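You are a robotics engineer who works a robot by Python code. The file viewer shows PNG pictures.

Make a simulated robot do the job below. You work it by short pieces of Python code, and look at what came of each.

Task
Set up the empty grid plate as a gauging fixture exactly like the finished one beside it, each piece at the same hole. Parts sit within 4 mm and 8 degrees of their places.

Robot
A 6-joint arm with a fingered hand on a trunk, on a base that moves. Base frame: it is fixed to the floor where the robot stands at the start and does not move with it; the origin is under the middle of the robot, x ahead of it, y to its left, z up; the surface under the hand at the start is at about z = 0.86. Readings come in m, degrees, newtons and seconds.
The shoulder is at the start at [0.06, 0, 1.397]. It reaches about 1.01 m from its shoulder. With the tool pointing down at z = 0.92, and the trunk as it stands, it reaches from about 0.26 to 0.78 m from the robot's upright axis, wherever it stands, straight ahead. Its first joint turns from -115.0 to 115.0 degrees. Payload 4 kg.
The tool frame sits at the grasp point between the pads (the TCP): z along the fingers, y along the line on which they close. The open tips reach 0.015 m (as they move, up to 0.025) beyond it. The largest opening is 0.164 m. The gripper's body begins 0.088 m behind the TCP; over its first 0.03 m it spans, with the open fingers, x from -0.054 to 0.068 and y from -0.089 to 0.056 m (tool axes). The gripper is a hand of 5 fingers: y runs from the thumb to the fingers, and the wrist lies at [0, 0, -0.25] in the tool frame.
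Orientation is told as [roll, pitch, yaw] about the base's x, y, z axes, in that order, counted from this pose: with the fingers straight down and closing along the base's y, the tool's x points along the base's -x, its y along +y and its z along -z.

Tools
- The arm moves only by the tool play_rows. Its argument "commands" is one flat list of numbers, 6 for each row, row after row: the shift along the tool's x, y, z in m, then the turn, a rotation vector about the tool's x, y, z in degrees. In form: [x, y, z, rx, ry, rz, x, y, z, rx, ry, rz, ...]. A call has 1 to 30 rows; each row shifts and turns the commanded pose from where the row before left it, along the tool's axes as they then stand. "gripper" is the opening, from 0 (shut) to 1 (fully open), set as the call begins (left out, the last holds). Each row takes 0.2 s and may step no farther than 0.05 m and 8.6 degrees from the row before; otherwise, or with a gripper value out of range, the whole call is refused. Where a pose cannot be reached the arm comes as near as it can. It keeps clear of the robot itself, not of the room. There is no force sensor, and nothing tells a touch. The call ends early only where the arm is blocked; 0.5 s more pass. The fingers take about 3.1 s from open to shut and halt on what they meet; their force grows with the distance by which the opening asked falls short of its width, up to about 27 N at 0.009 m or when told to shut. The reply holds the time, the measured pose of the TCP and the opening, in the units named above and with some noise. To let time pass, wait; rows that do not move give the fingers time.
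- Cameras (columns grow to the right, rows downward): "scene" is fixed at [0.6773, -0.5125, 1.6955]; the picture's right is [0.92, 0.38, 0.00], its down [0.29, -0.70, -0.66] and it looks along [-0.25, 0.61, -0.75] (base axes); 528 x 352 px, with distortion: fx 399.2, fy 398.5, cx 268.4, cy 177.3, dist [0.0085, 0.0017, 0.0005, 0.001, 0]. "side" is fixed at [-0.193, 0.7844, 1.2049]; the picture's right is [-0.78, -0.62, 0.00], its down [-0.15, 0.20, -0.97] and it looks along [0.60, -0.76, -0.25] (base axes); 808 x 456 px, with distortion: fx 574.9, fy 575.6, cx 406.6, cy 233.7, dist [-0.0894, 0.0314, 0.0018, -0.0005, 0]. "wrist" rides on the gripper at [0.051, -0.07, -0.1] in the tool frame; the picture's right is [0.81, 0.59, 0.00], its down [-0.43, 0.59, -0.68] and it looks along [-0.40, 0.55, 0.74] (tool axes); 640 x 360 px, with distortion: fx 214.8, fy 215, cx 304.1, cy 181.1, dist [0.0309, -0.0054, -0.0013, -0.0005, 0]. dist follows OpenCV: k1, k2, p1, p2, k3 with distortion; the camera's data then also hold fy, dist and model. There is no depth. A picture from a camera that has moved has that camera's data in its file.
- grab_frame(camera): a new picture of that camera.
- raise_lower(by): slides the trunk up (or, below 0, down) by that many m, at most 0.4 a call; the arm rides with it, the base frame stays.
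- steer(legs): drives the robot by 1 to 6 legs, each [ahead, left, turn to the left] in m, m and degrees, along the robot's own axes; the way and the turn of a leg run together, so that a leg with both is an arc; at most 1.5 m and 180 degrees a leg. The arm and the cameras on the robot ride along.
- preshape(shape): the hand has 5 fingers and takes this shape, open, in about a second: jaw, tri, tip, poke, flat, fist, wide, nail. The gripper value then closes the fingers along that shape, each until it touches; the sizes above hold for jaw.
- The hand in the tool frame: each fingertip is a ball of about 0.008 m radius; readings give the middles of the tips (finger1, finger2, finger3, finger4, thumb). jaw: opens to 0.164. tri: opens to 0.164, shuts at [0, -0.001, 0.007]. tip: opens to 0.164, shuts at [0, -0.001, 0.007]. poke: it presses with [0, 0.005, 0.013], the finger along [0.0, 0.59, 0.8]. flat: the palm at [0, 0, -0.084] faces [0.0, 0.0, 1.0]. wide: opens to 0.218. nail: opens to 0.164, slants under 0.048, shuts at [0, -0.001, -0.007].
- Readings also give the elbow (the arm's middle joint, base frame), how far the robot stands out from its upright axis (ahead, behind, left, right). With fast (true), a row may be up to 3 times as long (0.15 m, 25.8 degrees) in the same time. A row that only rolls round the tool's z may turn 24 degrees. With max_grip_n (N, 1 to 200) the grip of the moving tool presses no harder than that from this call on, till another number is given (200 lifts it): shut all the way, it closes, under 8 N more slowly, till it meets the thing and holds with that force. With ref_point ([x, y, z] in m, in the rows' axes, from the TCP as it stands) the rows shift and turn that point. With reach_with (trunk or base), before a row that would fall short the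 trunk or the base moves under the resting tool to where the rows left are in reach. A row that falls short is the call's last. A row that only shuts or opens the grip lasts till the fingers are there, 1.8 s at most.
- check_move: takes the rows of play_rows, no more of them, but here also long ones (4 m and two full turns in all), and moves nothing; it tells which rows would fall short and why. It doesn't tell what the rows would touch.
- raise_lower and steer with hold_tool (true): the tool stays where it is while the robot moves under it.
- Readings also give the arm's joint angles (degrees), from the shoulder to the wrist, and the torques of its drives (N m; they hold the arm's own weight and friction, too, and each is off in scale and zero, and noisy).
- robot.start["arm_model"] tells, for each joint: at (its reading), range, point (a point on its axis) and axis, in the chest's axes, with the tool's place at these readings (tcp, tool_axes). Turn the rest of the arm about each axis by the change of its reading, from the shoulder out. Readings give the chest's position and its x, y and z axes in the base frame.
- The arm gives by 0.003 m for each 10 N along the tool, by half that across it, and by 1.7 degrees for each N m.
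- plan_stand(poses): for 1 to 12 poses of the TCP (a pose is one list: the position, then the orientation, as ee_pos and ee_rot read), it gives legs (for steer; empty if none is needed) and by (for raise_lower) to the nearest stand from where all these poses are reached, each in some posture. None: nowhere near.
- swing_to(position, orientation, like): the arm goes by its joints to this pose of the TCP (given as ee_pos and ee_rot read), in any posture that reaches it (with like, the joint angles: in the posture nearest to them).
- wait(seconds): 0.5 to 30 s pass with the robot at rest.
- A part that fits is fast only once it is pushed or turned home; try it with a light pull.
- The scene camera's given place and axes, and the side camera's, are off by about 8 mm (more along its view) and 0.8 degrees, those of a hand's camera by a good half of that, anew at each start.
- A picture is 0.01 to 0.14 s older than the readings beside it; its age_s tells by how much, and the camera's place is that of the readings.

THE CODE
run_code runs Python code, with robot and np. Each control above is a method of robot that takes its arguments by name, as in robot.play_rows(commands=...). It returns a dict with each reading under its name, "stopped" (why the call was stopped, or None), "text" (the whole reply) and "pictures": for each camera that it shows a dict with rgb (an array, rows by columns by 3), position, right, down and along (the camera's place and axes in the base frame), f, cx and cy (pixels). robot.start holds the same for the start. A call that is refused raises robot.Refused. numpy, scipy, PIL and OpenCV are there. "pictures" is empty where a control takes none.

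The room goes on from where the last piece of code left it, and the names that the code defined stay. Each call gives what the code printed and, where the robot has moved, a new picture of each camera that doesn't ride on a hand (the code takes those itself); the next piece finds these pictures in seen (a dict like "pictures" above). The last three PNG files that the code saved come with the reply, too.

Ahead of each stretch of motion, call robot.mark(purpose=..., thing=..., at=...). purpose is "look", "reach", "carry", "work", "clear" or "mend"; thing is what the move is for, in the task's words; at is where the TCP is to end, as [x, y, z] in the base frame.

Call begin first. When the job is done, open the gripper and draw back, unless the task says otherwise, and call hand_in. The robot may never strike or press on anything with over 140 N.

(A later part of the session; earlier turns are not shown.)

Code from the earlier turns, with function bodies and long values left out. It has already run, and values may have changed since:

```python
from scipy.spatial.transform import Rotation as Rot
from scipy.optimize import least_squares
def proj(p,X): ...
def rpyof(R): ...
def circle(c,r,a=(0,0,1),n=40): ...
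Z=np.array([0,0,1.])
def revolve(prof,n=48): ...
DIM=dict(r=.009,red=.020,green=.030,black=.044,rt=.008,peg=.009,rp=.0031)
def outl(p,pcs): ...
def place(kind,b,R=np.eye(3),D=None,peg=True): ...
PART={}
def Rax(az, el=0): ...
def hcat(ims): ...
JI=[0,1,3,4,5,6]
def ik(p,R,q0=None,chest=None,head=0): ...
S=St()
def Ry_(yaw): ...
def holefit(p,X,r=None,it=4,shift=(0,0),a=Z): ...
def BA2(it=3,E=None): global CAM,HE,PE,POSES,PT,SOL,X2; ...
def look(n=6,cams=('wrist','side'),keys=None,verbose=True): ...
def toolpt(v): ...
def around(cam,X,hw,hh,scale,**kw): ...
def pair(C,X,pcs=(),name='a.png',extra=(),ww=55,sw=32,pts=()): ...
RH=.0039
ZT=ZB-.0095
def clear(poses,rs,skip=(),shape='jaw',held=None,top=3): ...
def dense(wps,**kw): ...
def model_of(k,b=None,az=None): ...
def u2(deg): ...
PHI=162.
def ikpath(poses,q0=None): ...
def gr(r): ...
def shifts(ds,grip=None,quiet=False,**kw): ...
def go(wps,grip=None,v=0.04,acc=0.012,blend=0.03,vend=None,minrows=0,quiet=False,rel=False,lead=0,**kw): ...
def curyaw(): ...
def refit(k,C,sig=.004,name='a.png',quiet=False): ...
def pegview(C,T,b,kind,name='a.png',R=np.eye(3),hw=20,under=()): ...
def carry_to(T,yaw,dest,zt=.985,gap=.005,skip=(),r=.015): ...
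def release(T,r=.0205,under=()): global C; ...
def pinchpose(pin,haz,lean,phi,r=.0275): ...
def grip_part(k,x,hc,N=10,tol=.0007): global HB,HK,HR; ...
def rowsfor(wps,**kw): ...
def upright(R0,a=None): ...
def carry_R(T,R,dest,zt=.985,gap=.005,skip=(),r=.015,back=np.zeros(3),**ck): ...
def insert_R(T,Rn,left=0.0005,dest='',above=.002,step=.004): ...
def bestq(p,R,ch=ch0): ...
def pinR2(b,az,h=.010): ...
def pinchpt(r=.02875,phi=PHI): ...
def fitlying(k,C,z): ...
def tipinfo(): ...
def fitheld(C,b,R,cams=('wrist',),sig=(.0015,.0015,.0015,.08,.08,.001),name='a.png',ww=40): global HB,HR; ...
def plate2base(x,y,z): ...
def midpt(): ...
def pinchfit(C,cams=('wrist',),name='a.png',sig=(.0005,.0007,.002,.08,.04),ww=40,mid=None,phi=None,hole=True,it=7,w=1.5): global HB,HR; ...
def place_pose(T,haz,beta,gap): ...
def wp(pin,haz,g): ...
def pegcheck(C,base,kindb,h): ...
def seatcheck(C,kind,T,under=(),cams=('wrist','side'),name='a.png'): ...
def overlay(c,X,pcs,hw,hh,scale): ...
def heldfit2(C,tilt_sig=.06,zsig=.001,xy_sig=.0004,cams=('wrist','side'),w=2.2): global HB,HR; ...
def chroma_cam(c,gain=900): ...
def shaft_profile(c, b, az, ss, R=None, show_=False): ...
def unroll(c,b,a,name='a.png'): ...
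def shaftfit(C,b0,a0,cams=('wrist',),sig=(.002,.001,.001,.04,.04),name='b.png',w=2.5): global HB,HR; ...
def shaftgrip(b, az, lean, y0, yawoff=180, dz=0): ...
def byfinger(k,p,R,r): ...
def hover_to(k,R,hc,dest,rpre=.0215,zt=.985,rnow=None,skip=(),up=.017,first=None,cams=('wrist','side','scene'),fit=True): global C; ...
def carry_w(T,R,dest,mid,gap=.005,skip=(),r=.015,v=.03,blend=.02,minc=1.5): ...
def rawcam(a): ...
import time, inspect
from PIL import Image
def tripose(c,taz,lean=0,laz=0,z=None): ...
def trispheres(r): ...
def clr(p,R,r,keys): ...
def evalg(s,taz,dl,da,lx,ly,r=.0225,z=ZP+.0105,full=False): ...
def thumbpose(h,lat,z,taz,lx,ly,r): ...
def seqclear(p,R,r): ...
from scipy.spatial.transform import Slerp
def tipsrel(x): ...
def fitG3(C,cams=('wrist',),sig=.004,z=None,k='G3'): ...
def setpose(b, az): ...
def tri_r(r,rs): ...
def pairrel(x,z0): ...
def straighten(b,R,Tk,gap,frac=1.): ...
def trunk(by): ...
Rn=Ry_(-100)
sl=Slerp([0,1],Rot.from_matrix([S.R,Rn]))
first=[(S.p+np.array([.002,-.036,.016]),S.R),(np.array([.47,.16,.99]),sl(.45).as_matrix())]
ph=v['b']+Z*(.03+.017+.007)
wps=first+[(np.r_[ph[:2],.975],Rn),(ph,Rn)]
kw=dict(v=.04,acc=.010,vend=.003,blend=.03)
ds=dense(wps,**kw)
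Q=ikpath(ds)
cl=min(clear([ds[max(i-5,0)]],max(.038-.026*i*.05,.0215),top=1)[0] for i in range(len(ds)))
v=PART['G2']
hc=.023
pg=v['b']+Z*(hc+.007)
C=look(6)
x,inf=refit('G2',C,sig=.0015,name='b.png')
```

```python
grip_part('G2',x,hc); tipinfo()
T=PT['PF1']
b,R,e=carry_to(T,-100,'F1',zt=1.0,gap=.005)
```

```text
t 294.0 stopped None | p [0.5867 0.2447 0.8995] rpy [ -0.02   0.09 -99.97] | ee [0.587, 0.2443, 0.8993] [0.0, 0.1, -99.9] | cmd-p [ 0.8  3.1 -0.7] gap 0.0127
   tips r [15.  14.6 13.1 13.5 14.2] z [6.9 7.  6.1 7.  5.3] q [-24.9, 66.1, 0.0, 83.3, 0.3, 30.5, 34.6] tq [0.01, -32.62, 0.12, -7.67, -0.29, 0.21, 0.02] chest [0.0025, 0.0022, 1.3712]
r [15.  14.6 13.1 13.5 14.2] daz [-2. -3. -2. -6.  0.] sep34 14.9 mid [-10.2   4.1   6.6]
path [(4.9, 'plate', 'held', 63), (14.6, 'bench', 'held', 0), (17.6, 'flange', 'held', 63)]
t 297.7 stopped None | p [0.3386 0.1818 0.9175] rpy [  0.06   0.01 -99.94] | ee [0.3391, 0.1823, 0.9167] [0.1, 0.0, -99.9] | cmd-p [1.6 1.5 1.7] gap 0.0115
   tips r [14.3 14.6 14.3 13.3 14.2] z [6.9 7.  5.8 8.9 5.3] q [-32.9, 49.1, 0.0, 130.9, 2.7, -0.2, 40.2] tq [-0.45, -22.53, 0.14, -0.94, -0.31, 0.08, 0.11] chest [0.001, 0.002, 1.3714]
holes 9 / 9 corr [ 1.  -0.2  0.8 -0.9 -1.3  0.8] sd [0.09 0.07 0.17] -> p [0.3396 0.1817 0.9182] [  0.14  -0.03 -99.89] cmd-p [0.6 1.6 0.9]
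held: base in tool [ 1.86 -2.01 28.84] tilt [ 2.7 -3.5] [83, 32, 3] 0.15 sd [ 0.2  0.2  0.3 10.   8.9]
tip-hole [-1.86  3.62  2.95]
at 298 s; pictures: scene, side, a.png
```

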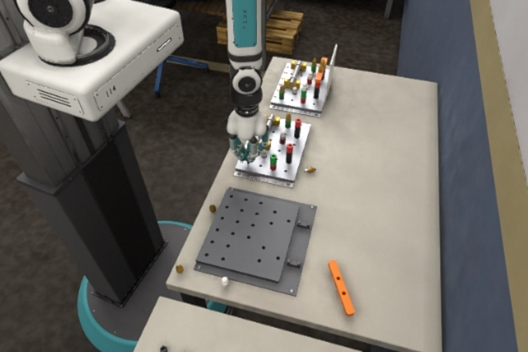

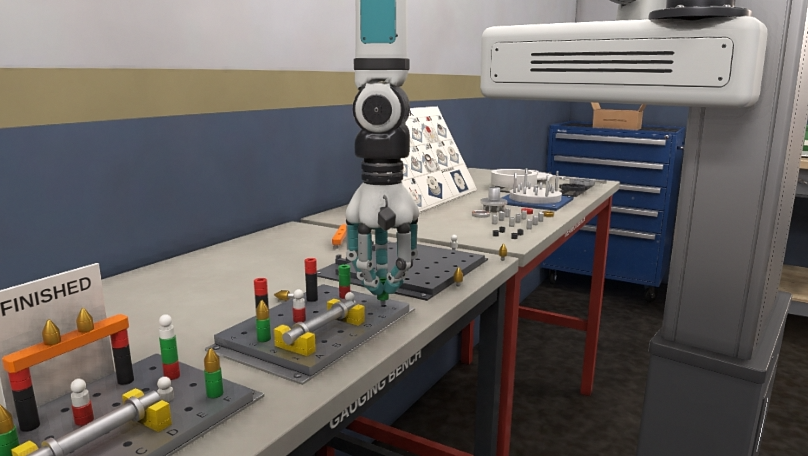

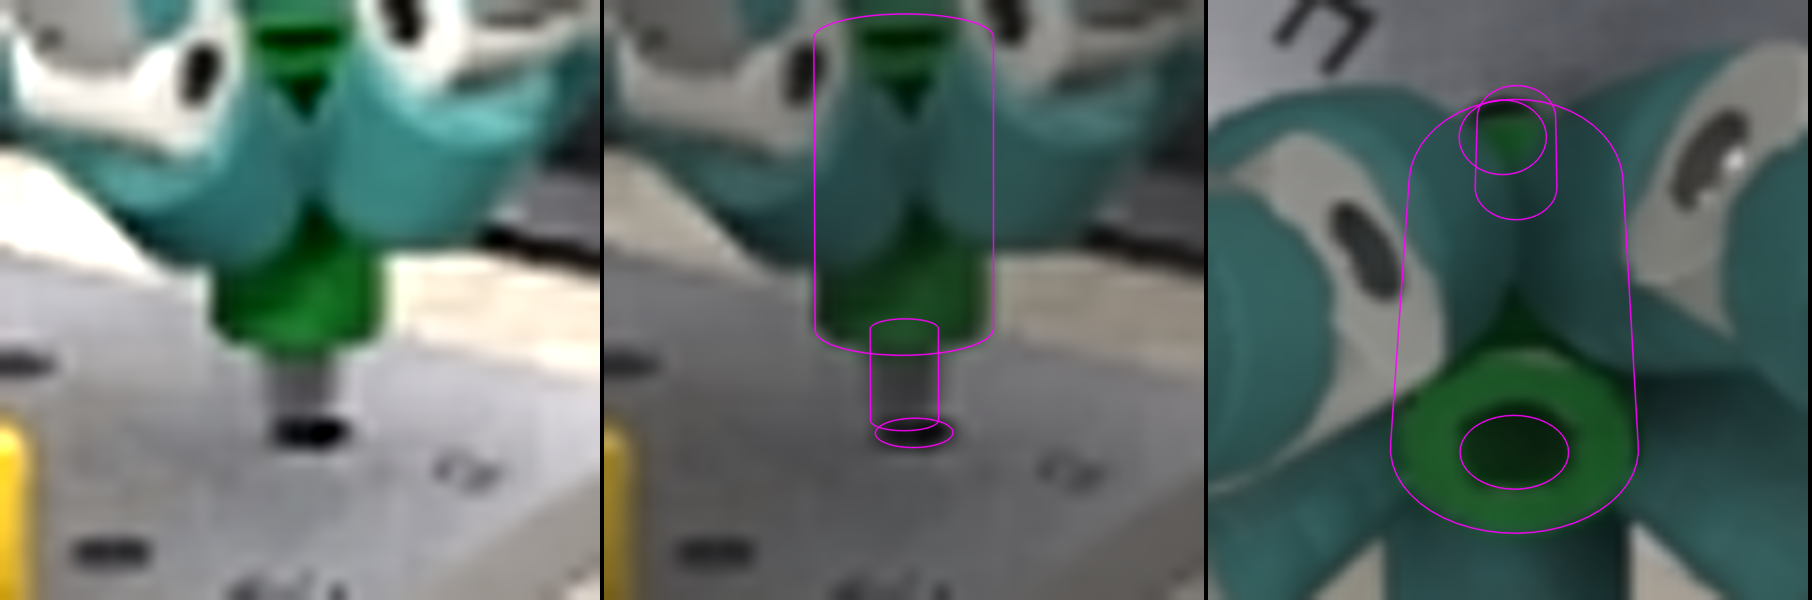

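```python
HB=np.array([0,0,.0288]); HR=np.diag([-1.,1,-1])
C=look(14,('wrist','side','scene'))
b,R=toolpt(HB),S.R@HR
w=dict(C['wrist']); w['rgb']=(255*(np.asarray(w['rgb'],float)/255)**.6)
pcs=place('green',b,R); hf=holefit(C['wrist'],b+R[:,2]*.03,.0041,a=R[:,2]); print('hole seen',hf[0],'model',proj(C['wrist'],b+R[:,2]*.03)[0])
Image.fromarray(hcat([around(w,b+Z*.015,34,34,900/68,lines=outl(w,pcs)+[circle(b+R[:,2]*.03,RH,R[:,2]),circle(T,RH)]),around(w,b+Z*.015,34,34,900/68)])).save('a.png')
pegview(C,T,b,'green','b.png',R)
# profile down the gap between the two near fingers
q=proj(C['wrist'],b+(lambda u:u/np.linalg.norm(u))((C['wrist']['position']-b)*[1,1,0])*.0089)[0]; print('near rim model',q)
im=np.asarray(C['wrist']['rgb'],float); cx=int(round(q[0]))
for yy in range(int(q[1])-5,int(q[1])+7): print(yy,im[yy,cx-1:cx+2].mean(0).round(0))
print(((b-R[:,2]*.0095-T)*1000).round(2))
```

```text
holes 9 / 9 corr [ 1.  -0.2  0.8 -0.9 -1.3  0.8] sd [0.1  0.07 0.17] -> p [0.3396 0.1817 0.9182] [  0.14  -0.03 -99.89] cmd-p [0.6 1.6 0.9]
hole seen [307.47623827 180.02335113] model [307.0468287  181.46486578]
near rim model [306.91948445 141.40822511]
136 [93. 94. 99.]
137 [90. 92. 96.]
138 [73. 76. 78.]
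139 [26. 34. 30.]
140 [21. 42. 27.]
141 [35. 72. 43.]
142 [28. 78. 39.]
143 [23. 78. 36.]
144 [24. 76. 39.]
145 [25. 72. 44.]
146 [29. 70. 50.]
147 [30. 66. 54.]
[0.27 0.86 2.97]
at 298 s; pictures: a.png, b.png
```

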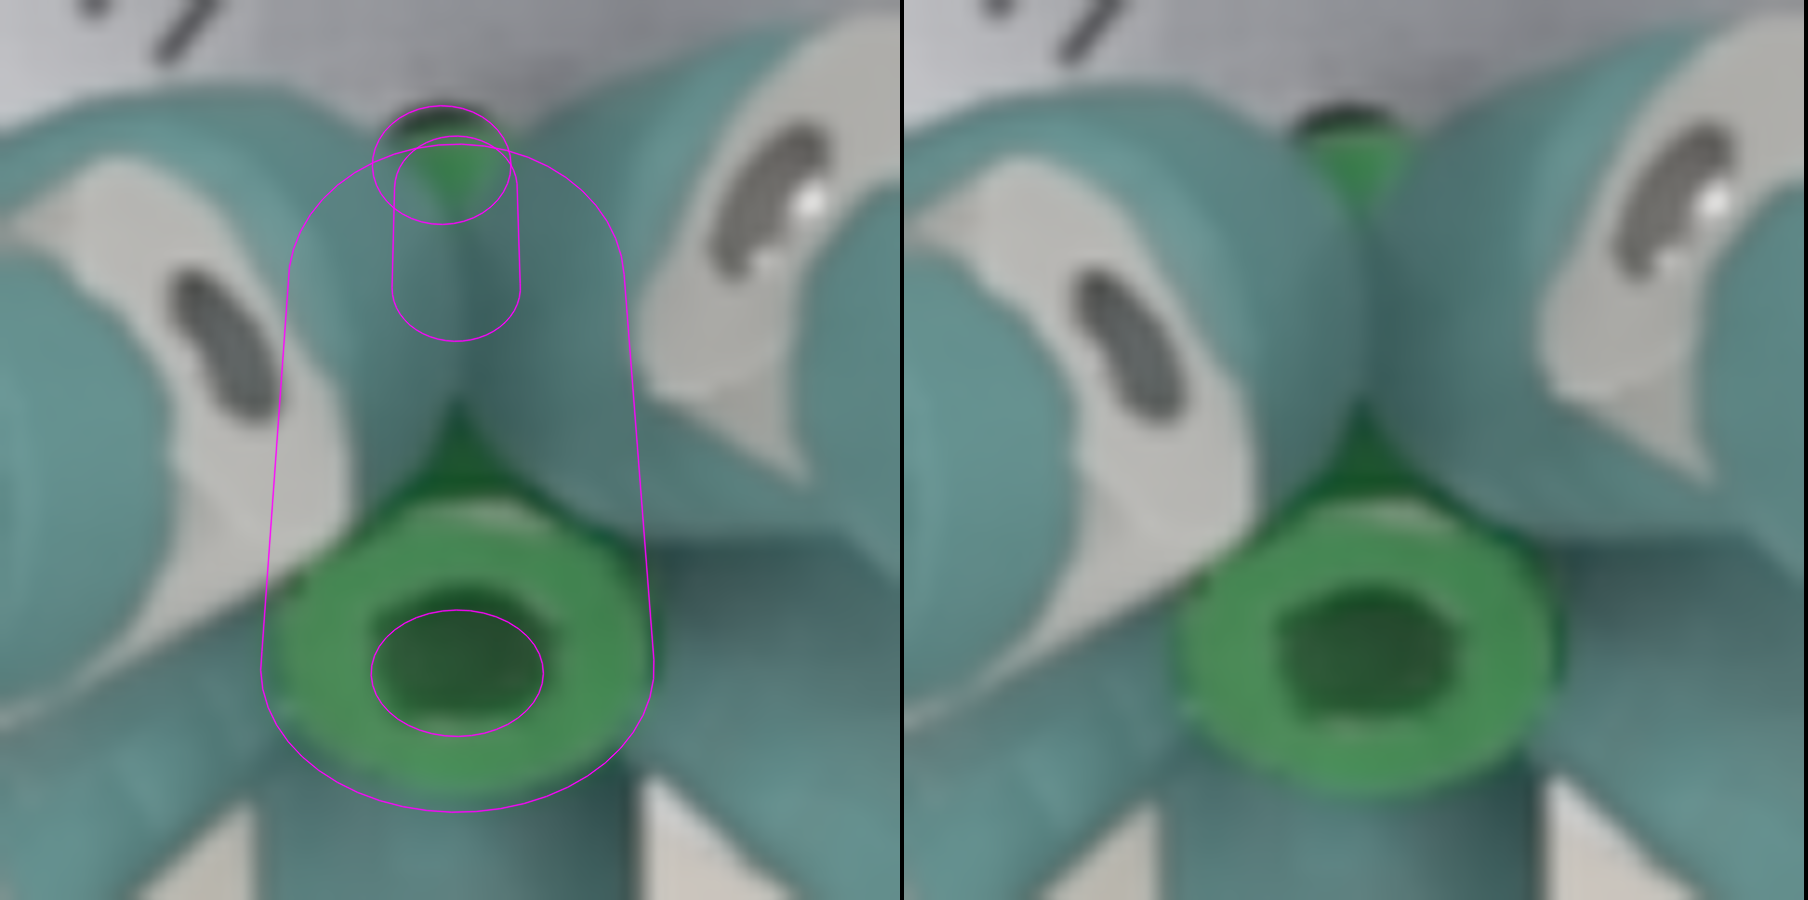

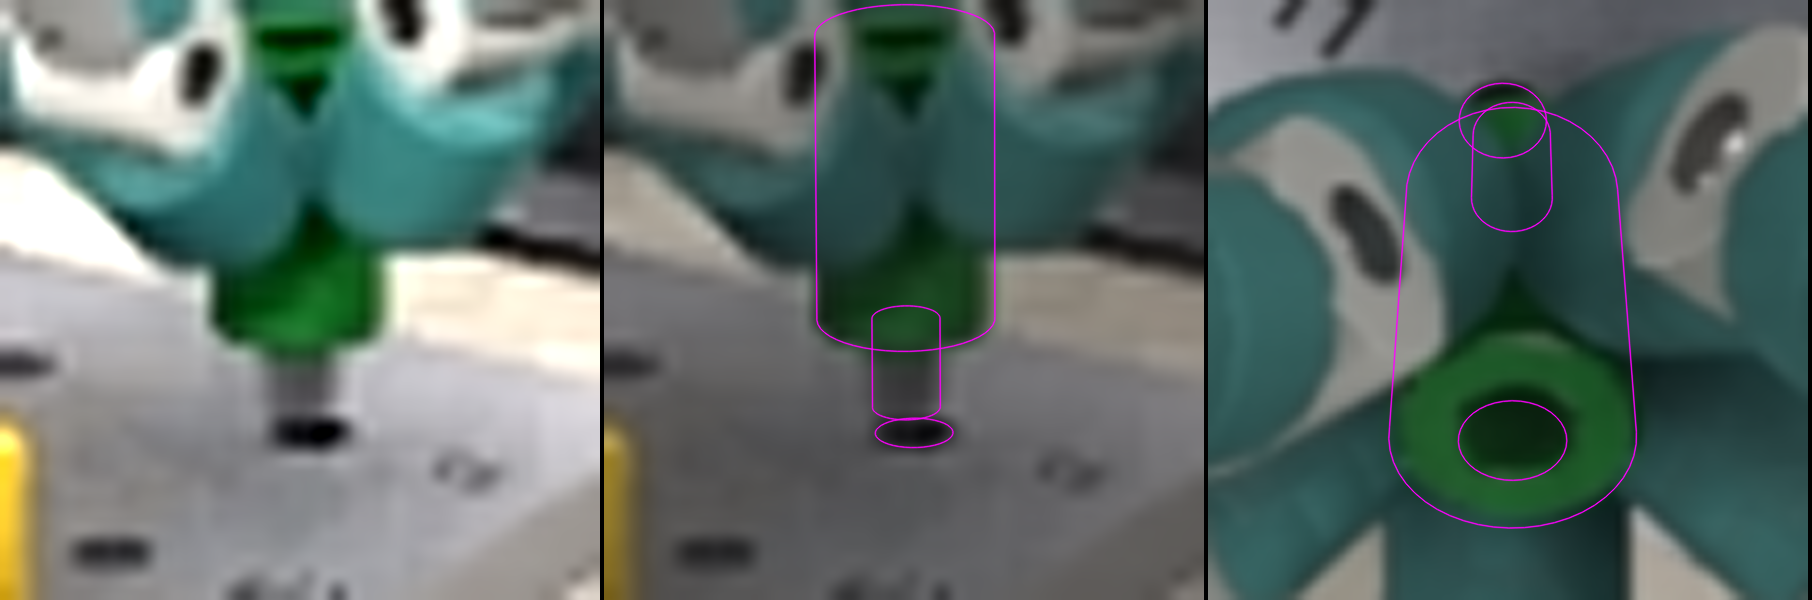

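```python
HB=HB+S.R.T@np.array([-.0003,.0006,0])
robot.mark(purpose='work',thing='seat the green standoff in F1',at=[float(a) for a in S.p+[0,-.0015,-.0125]])
shifts([[-.0002,-.0015,-.0008],[0,0,-.001],[0,0,-.002],[0,0,-.0018]]); tipinfo()
C=look(10,('wrist','side')); b,R=toolpt(HB),S.R@HR
hf=holefit(C['wrist'],b+R[:,2]*.03,.0041,a=R[:,2]); print('hole seen',hf[0],((b-R[:,2]*.0095-T)*1000).round(2))
pegview(C,T,b,'green','b.png',R)
```

```text
t 298.8 stopped None | p [0.3382 0.1801 0.9125] rpy [   0.06   -0.02 -100.04] | ee [0.3392, 0.1806, 0.9124] [0.1, 0.0, -100.1] | cmd-p [1.8 1.7 1. ] gap 0.0115
   tips r [14.3 14.6 14.3 13.3 14.2] z [6.9 7.  5.8 8.9 5.3] q [-32.8, 50.2, 0.0, 130.6, 1.1, -0.9, 41.7] tq [-0.22, -22.04, 0.05, -0.57, -0.35, 0.3, 0.01] chest [0.0011, 0.0021, 1.3714]
r [14.3 14.6 14.3 13.3 14.2] daz [-4. -3. -0. -1.  0.] sep34 16.5 mid [-10.5   3.8   7.4]
holes 10 / 10 corr [ 0.8 -0.   0.1 -0.4 -0.9  1. ] sd [0.09 0.07 0.15] -> p [0.339  0.1801 0.9126] [  0.12  -0.04 -99.98] cmd-p [1.  1.7 1. ]
hole seen [307.55542382 179.96192634] [-0.64 -0.11 -2.68]
at 299 s; pictures: scene, side, b.png
```

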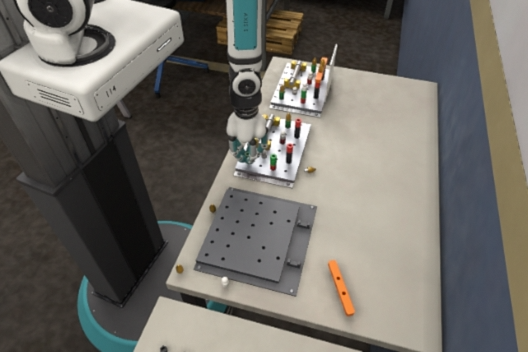

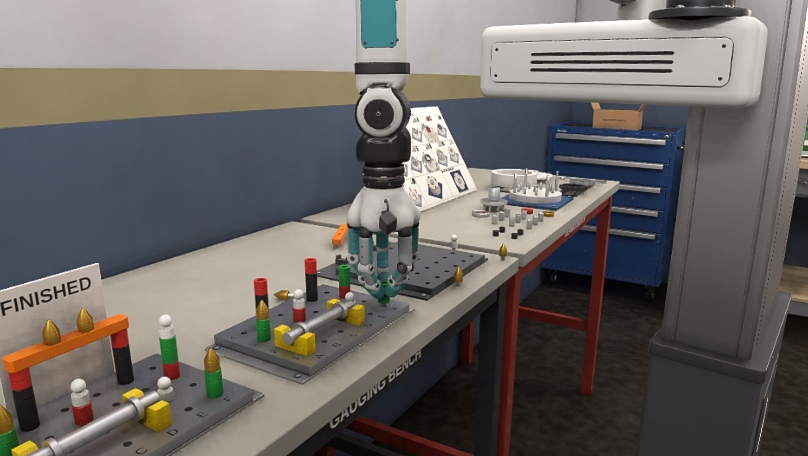

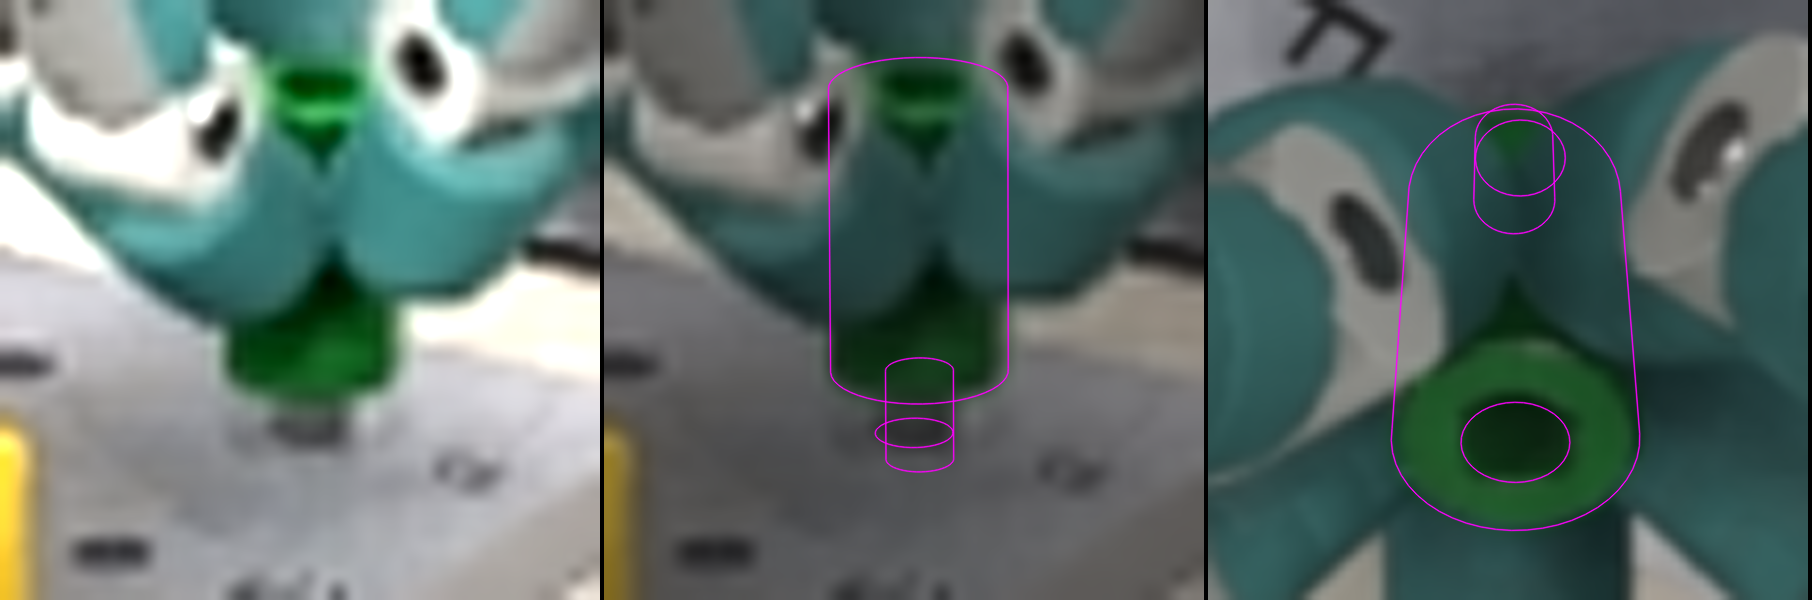

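```python
shifts([[.0002,0,-.0035],[0,0,-.003]])
b,R=release(T,.0205)
```

```text
t 299.5 stopped None | p [0.3382 0.1803 0.9063] rpy [   0.01   -0.   -100.05] | ee [0.3386, 0.1809, 0.9057] [0.0, 0.0, -100.1] | cmd-p [1.9 1.6 0.8] gap 0.0116
   tips r [14.3 13.7 14.3 13.3 14.2] z [6.9 7.2 5.8 8.9 5.3] q [-32.7, 51.3, 0.0, 129.9, -0.6, -1.4, 43.3] tq [0.06, -22.38, 0.11, -1.78, -0.44, 0.05, 0.07] chest [0.001, 0.002, 1.3714]
t 300.9 stopped None | p [0.338  0.1802 0.9064] rpy [  0.01  -0.   -99.98] | ee [0.3384, 0.1808, 0.9058] [0.0, 0.0, -100.0] | cmd-p [2.1 1.7 0.7] gap 0.0257
   tips r [20.2 20.6 19.8 21.4 21.4] z [6.1 5.7 6.1 6.2 7.1] q [-32.7, 51.3, 0.0, 130.0, -0.8, -1.4, 43.5] tq [-0.14, -22.61, 0.23, -1.41, -0.34, 0.17, 0.0] chest [0.0009, 0.002, 1.3714]
holes 10 / 10 corr [ 1.2  0.   0.2 -0.7 -1.3  1.1] sd [0.09 0.07 0.14] -> p [0.3392 0.1802 0.9066] [  0.09  -0.03 -99.92] cmd-p [0.9 1.6 0.4]
seat error [-0.27  0.53  0.03] tilt [-1.1  0.2] [109, 36]
at 301 s; pictures: scene, side, c.png
```

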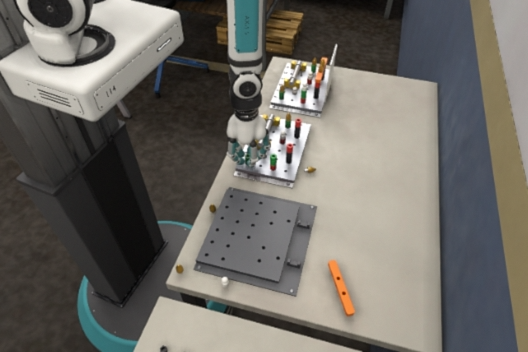

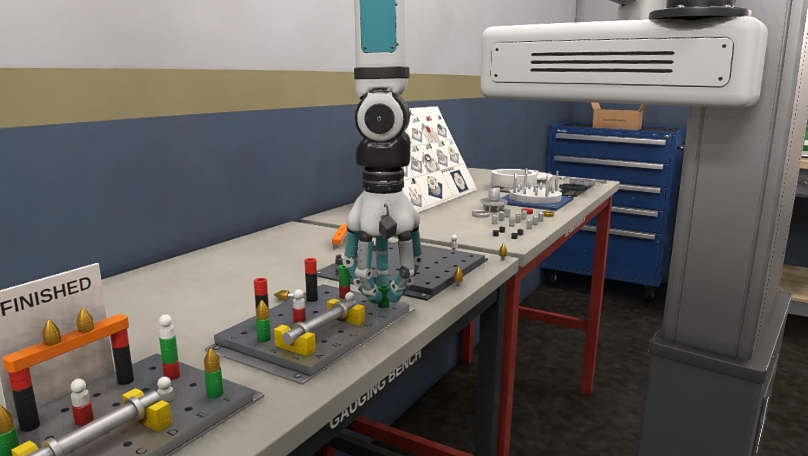

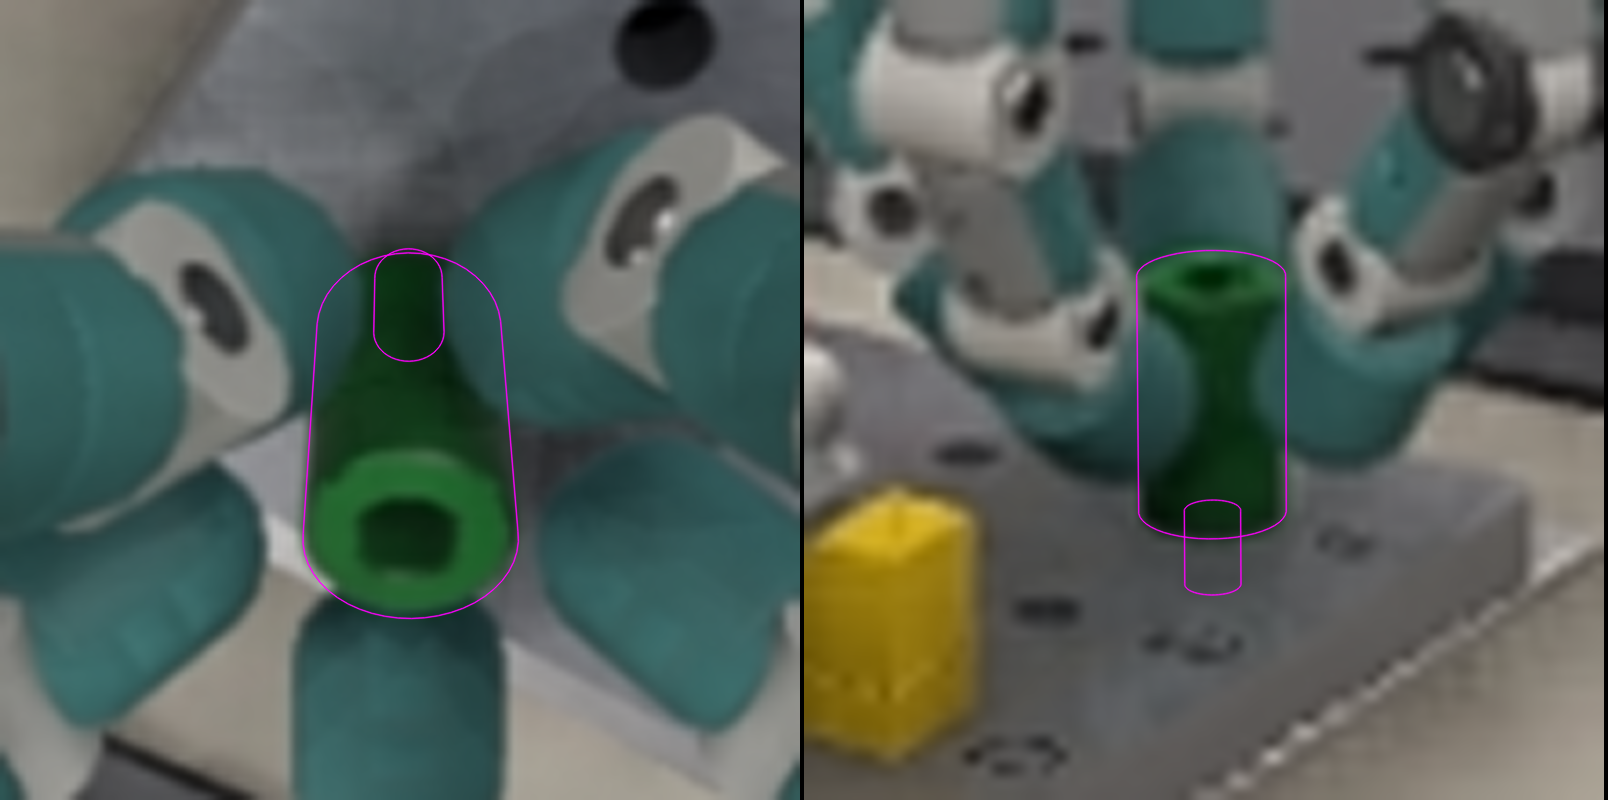

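```python
c2=PART['C2']; ga=np.degrees(c2['az']); RC=.0272
pin=np.r_[c2['b'][:2],ZT+.0098]+u2(ga)*.006
pg,Rg=pinchpose(pin,ga-180,1.5,PHI,RC); print(pg,rpyof(Rg),clear([(pg,Rg)],.0315,top=6),byfinger('C2',pg,Rg,.0315))
wps=[(np.r_[S.p[:2],.972],S.R),(np.r_[pg[:2],.975],Rg),(pg+Z*.02,Rg)]; kw=dict(v=.035,acc=.009,vend=.003,blend=.025)
ds=dense(wps,**kw); print(len(ds)//4,clear(ds,.0205,top=4),clear(ds[6:],.0315,top=4)); Q=ikpath(ds); print(Q[::10].round(1),Q[:,-1].max())
print(min(clear([ds[max(i-5,0)]],min(.0205+.026*i*.05,.0315),top=1)[0] for i in range(len(ds))))
```

```text
[0.52402458 0.24433984 0.87857362] [  -0.4636213     1.42656921 -174.40480956] [(0.2, 'bench', 'f3.2', 0), (1.8, 'C2', 'f3.2', 0), (2.2, 'plate', 'f4.2', 0), (11.5, 'flange', 'f4.2', 0), (15.6, 'K2', 'f4.0', 0), (16.0, 'R2', 'f4.0', 0)] [27.7, 22.7, 1.8, 1.8, 22.7]
18 [(2.6, 'G2', 'f1.2', 0), (7.8, 'C2', 'f3.2', 71), (14.3, 'G3', 'f2.1', 0), (14.3, 'W2', 'f2.2', 0)] [(11.4, 'C2', 'f3.2', 65), (13.1, 'G3', 'f2.2', 0), (15.6, 'R2', 'f4.0', 61), (16.7, 'plate', 'f4.2', 65)]
[[ -32.7   51.   129.7    6.3   -0.8   36.3    0. ]
 [ -33.3   43.3  133.6  164.    -2.9 -120.6    2.8]
 [ -32.9   40.6  130.1  164.    -8.3 -107.     8.9]
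 [ -31.9   43.   122.4  164.   -12.8  -88.6   13.8]
 [ -31.2   46.1  114.1  164.   -17.5  -70.1   18.1]
 [ -30.6   50.2  105.3  164.   -21.6  -52.9   21.5]
 [ -30.2   57.5  100.4  164.   -19.3  -50.4   19.2]
 [ -30.    60.7   98.4  164.   -18.1  -50.4   18.1]] 21.674839256105113
(2.6, 'G2', 'f1.2', 0)
at 301 s; pictures: none, as the robot has not moved
```

```python
rows,_=rowsfor(wps,**kw); print(robot.check_move(commands=rows)['text'][:300])
q=np.array([S.r['joint angles'][j] for j in JI]); q[3]=0
for d_ in ds[8::10]: q,e_=ik(*d_,np.r_[q[:3],0,q[4:]],chest=S.r['chest position']); print(q.round(1),round(e_,3))
```

```text
every row is in reach
fingertips at the last pose, as now bent (base frame): [[0.542, 0.254, 0.891], [0.537, 0.229, 0.892], [0.513, 0.228, 0.891], [0.503, 0.25, 0.891], [0.522, 0.266, 0.891]]
[-32.7  45.5 132.4  -2.3   2.1  45.1] 0.0
[-31.6  40.3 130.9   0.1   8.6  51.9] 0.0
[-30.   42.7 122.8   0.5  13.9  69.5] 0.0
[-28.8  45.8 114.    0.3  19.2  88.1] 0.0
[-28.   49.6 104.7  -0.1  24.2 106.7] 0.0
[-27.7  56.7  98.9  -0.3  22.9 112.4] 0.0
[-27.7  61.   96.5  -0.3  21.1 112.4] 0.0
at 301 s; pictures: scene, side
```

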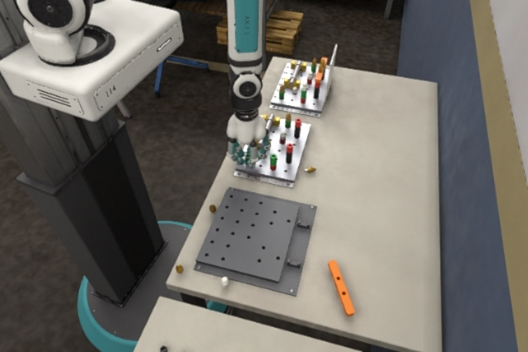

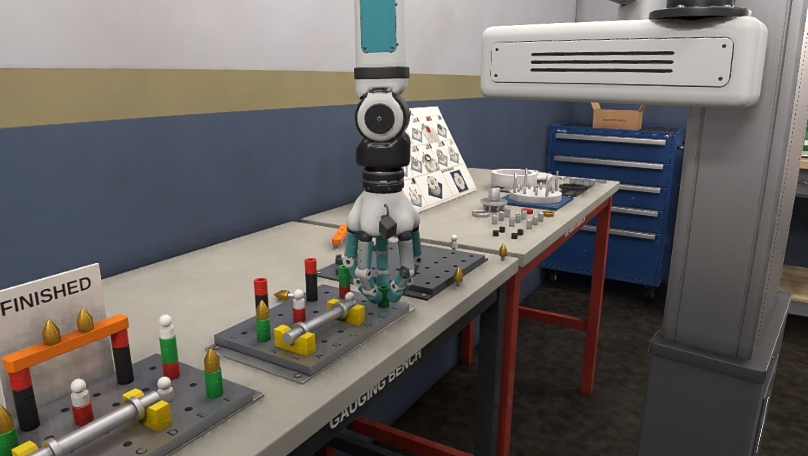

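```python
robot.mark(purpose='reach',thing='brass cone for F1',at=[float(a) for a in pg])
go(wps,grip=gr(.0315),**kw); tipinfo()
C=look(8,('wrist','side','scene')); x=fitG3(C,('wrist','scene'),z=ZT+.008,k='C2')
pair(C,x[:3]+u2(ga)*.008,model_of('C2',x[:3],x[3]),ww=50,sw=28)
```

```text
t 304.8 stopped None | p [0.5222 0.2445 0.8984] rpy [  -0.35    1.4  -174.57] | ee [0.5222, 0.2442, 0.8976] [-0.4, 1.4, -174.4] | cmd-p [ 2.6  2.3 -0.4] gap 0.0468
   tips r [31.9 30.7 31.5 31.4 30.9] z [6.9 6.  6.1 6.  7.6] q [-27.9, 60.7, 0.0, 97.4, -0.3, 20.3, 112.7] tq [0.0, -29.99, -0.01, -5.76, -0.37, -0.02, 0.02] chest [0.0036, 0.0032, 1.3718]
r [31.9 30.7 31.5 31.4 30.9] daz [-1.  1. -2.  0. -1.] sep34 37.9 mid [-23.8   8.    6.1]
holes 13 / 13 corr [ 0.4 -0.2  1.1  3.   0.2 -0.6] sd [0.16 0.14 0.13] -> p [0.5226 0.2443 0.8994] [  -0.53    1.41 -174.61] cmd-p [ 2.2  2.5 -1.4]
C2 [0.499  0.2311 0.8692] 25.8 [118, 3] [ 0.5 -2.1]
at 305 s; pictures: scene, side, a.png
```

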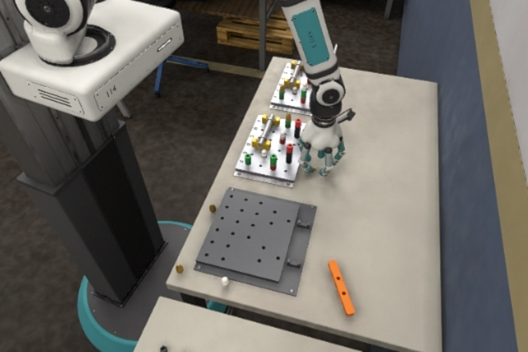

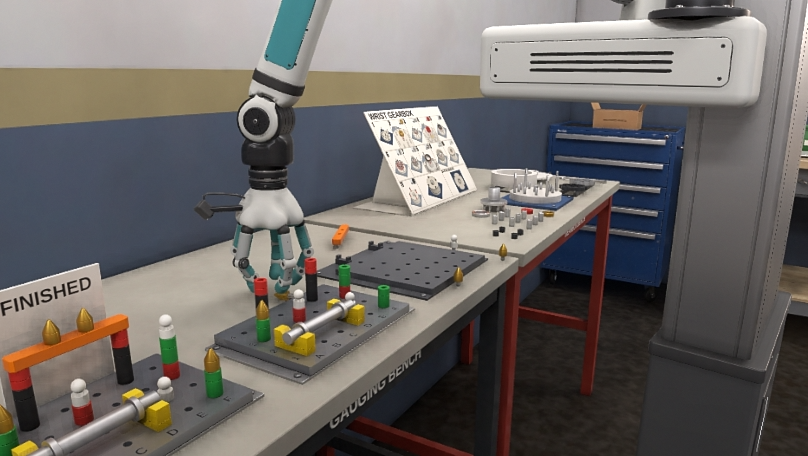

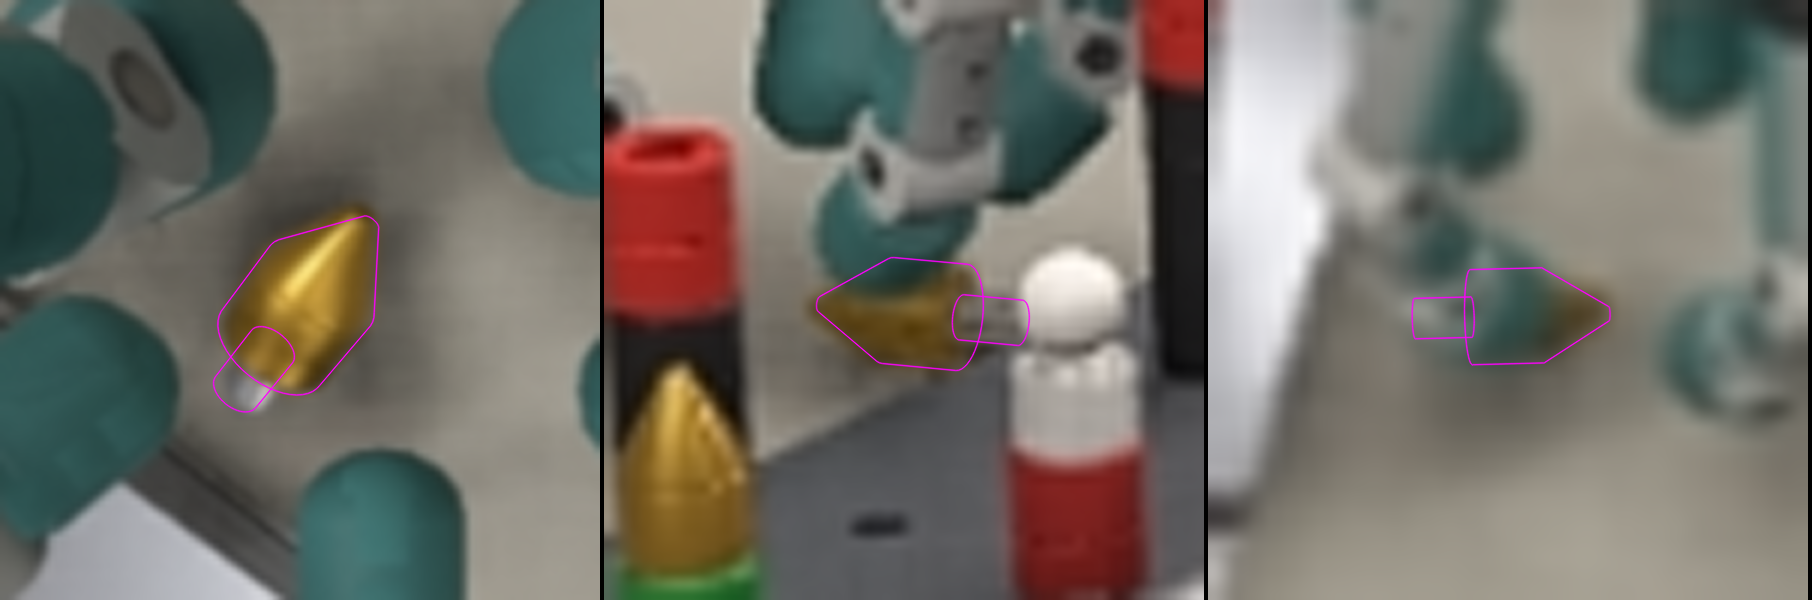

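```python
print(DIM)
C=look(16,('wrist','side'))
X=x[:3]+u2(ga)*.008
im=around(C['wrist'],X,30,30,15); im2=around(C['side'],PT['PA3']+Z*.042,16,16,28.125); im3=around(C['side'],X,16,16,28.125)
Image.fromarray(hcat([im,im2,im3])).save('a.png')
```

```text
{'r': 0.0089, 'red': 0.02, 'green': 0.03, 'black': 0.0445, 'rt': 0.008, 'peg': 0.0095, 'rp': 0.0034, 'gc': 0.012, 'gh': 0.0232, 'wc': 0.0115, 'wb': 0.02, 'wr': 0.0067}
holes 12 / 12 corr [ 0.4 -0.2  1.1  3.   0.3 -0.7] sd [0.16 0.13 0.13] -> p [0.5227 0.2443 0.8994] [  -0.53    1.4  -174.61] cmd-p [ 2.1  2.5 -1.4]
at 305 s; pictures: none, as the robot has not moved
```

```python
import os
print(im.shape,im2.shape,im3.shape,os.getcwd(),os.path.getmtime('a.png'),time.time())
Image.fromarray(hcat([im,im2])).save('b.png'); Image.fromarray(im3).save('c.png')
```

```text
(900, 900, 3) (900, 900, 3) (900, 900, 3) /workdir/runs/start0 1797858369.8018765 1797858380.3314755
at 305 s; pictures: b.png, c.png
```

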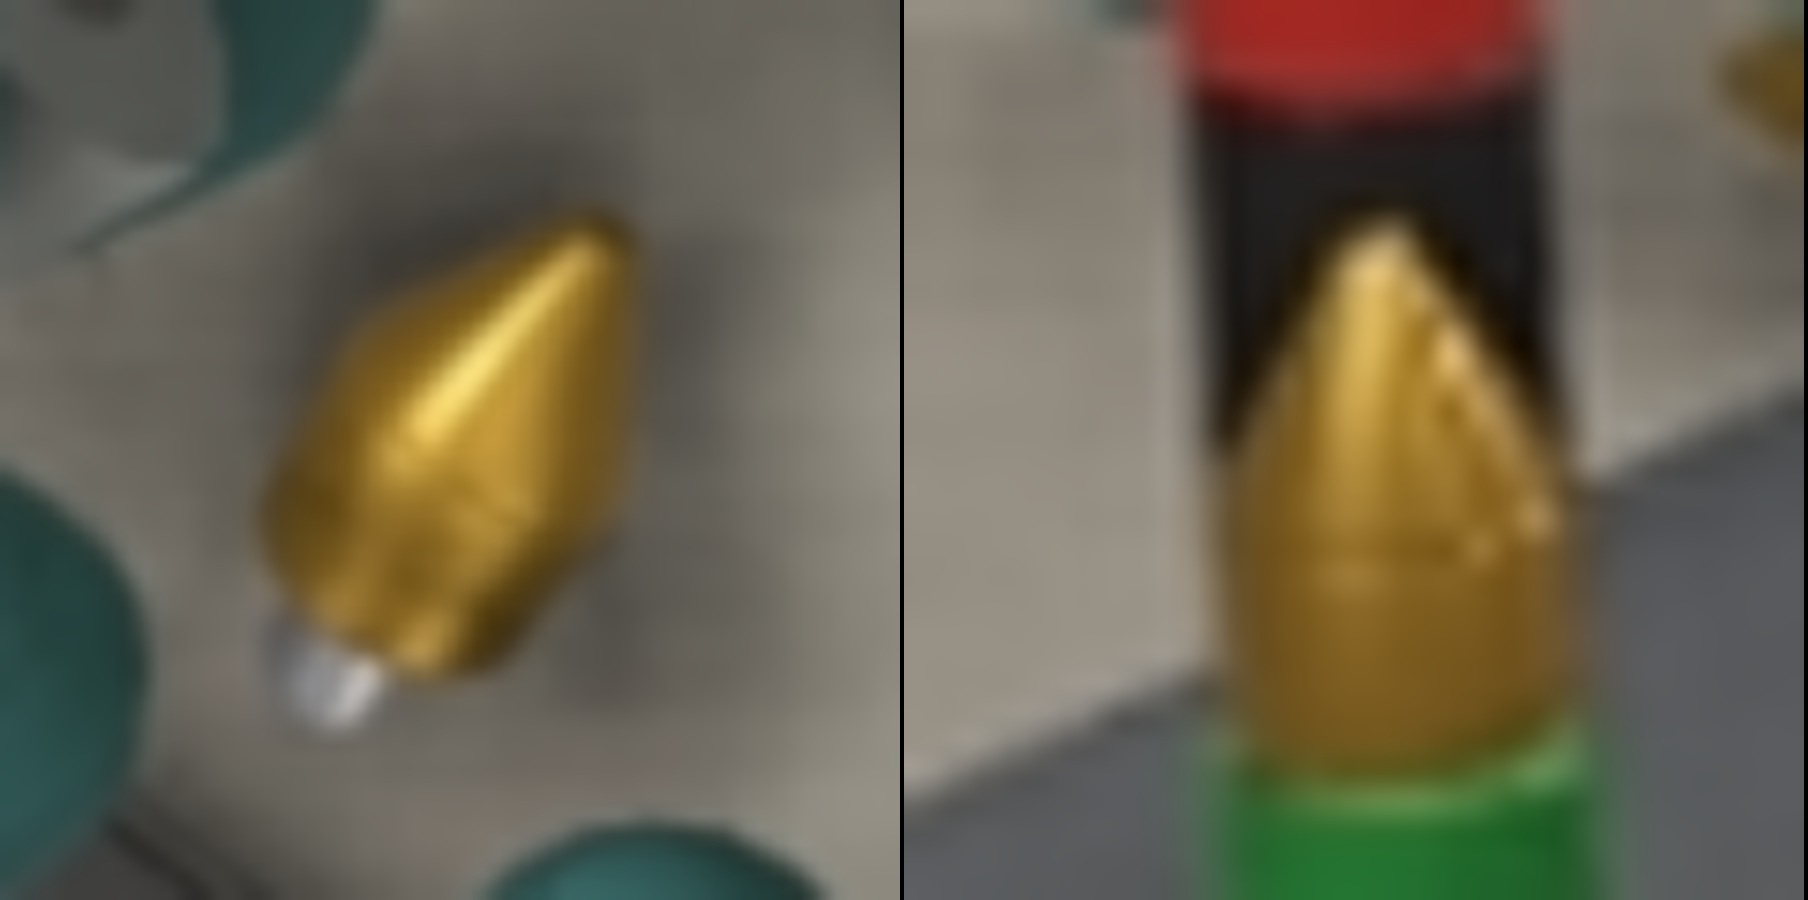

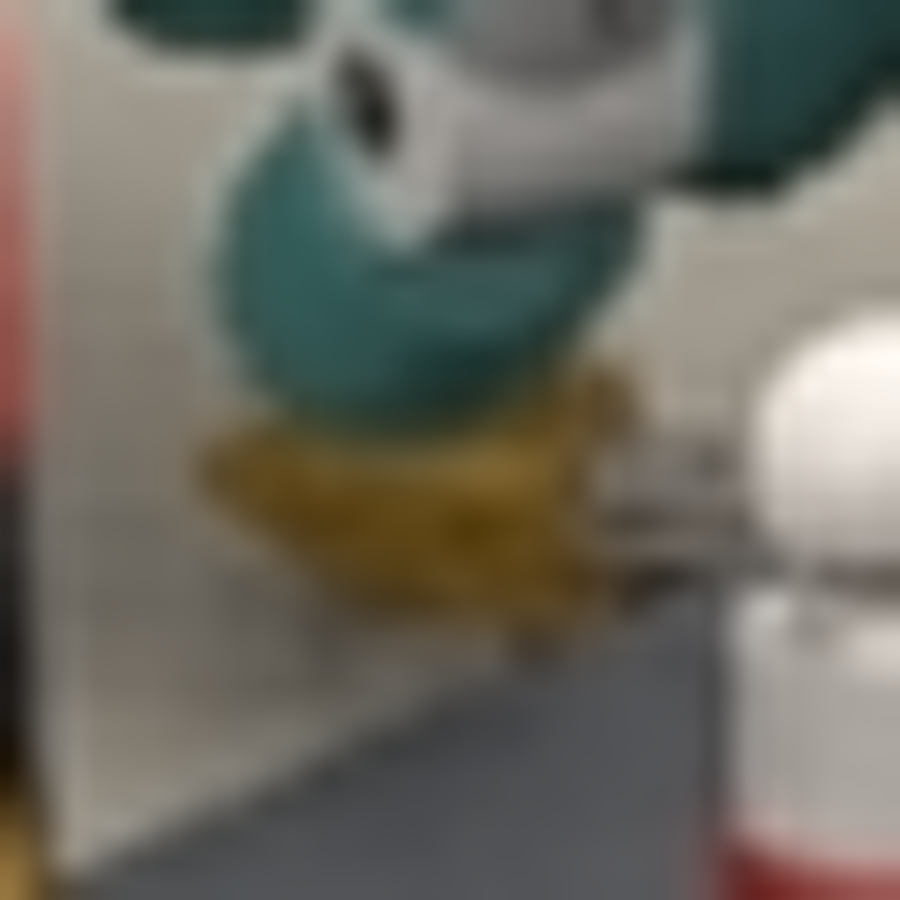

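```python
import cv2
from scipy.ndimage import map_coordinates
def goldmap(c):
    im=np.asarray(c['rgb'],float); return (im[...,0]-im[...,2])/(im[...,0]+im[...,2]+20)
def tealmap(c):
    im=np.asarray(c['rgb'],float); return (im[...,1]-im[...,0])/(im[...,1]+im[...,0]+20)
def goldedge(c,X,hw=30,th=.27,up=6):
    q=proj(c,X)[0]; x0,y0=int(q[0]-hw),int(q[1]-hw); sl_=np.s_[y0:y0+2*hw,x0:x0+2*hw]
    g=cv2.resize(goldmap(c)[sl_],None,fx=up,fy=up,interpolation=cv2.INTER_CUBIC); t=cv2.resize(tealmap(c)[sl_],None,fx=up,fy=up,interpolation=cv2.INTER_CUBIC)
    cs,_=cv2.findContours((g>th).astype(np.uint8),cv2.RETR_EXTERNAL,cv2.CHAIN_APPROX_NONE)
    k=max(cs,key=lambda k:cv2.pointPolygonTest(k,(hw*up,hw*up),True))[:,0][::4]
    tm=cv2.dilate((t>.08).astype(np.uint8),np.ones((3*up+1,3*up+1),np.uint8)); free=tm[k[:,1],k[:,0]]==0
    return (k+.5)/up-.5+[x0,y0],free
def coneV(gc=.011,gh=.0243,ra=.0013,r0=.008): return revolve([(0,r0-.0004),(.0004,r0),(gc,r0),(gh-.0008,ra),(gh,ra*.4)])
def hulldist(c,V,P):
    U=proj(c,V); from scipy.spatial import ConvexHull
    eq=ConvexHull(U).equations; return (P@eq[:,:2].T+eq[:,2]).max(1)
P,fr=goldedge(C['wrist'],X); print(len(P),fr.mean())
def res(y): return np.r_[hulldist(C['wrist'],coneV(y[3],y[4],y[5])@Rax(y[2]).T+np.r_[y[:2],ZT+.008],P[fr])-y[6],(y[3]-.011)/.004,(y[4]-.0243)/.004,(y[5]-.0013)/.002]
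s=least_squares(res,np.r_[x[:2],x[3],.011,.0243,.0013,0],x_scale=[.001,.001,.05,.001,.001,.001,1],loss='soft_l1',f_scale=.3); y=s.x
print(y[:2].round(4),np.degrees(y[2]).round(1),(y[3:6]*1000).round(1),y[6].round(2),np.abs(s.fun).mean())
V=coneV(*y[3:6])@Rax(y[2]).T+np.r_[y[:2],ZT+.008]
Image.fromarray(hcat([overlay(C['wrist'],X,[('g',V)],30,30,13),overlay(C['side'],X,[('g',V)],15,15,26)])).save('a.png')
```

```text
116 1.0
[0.4994 0.2306] 31.2 [11.8 24.5  2.4] -0.7 0.12871122698762574
at 305 s; pictures: a.png
```

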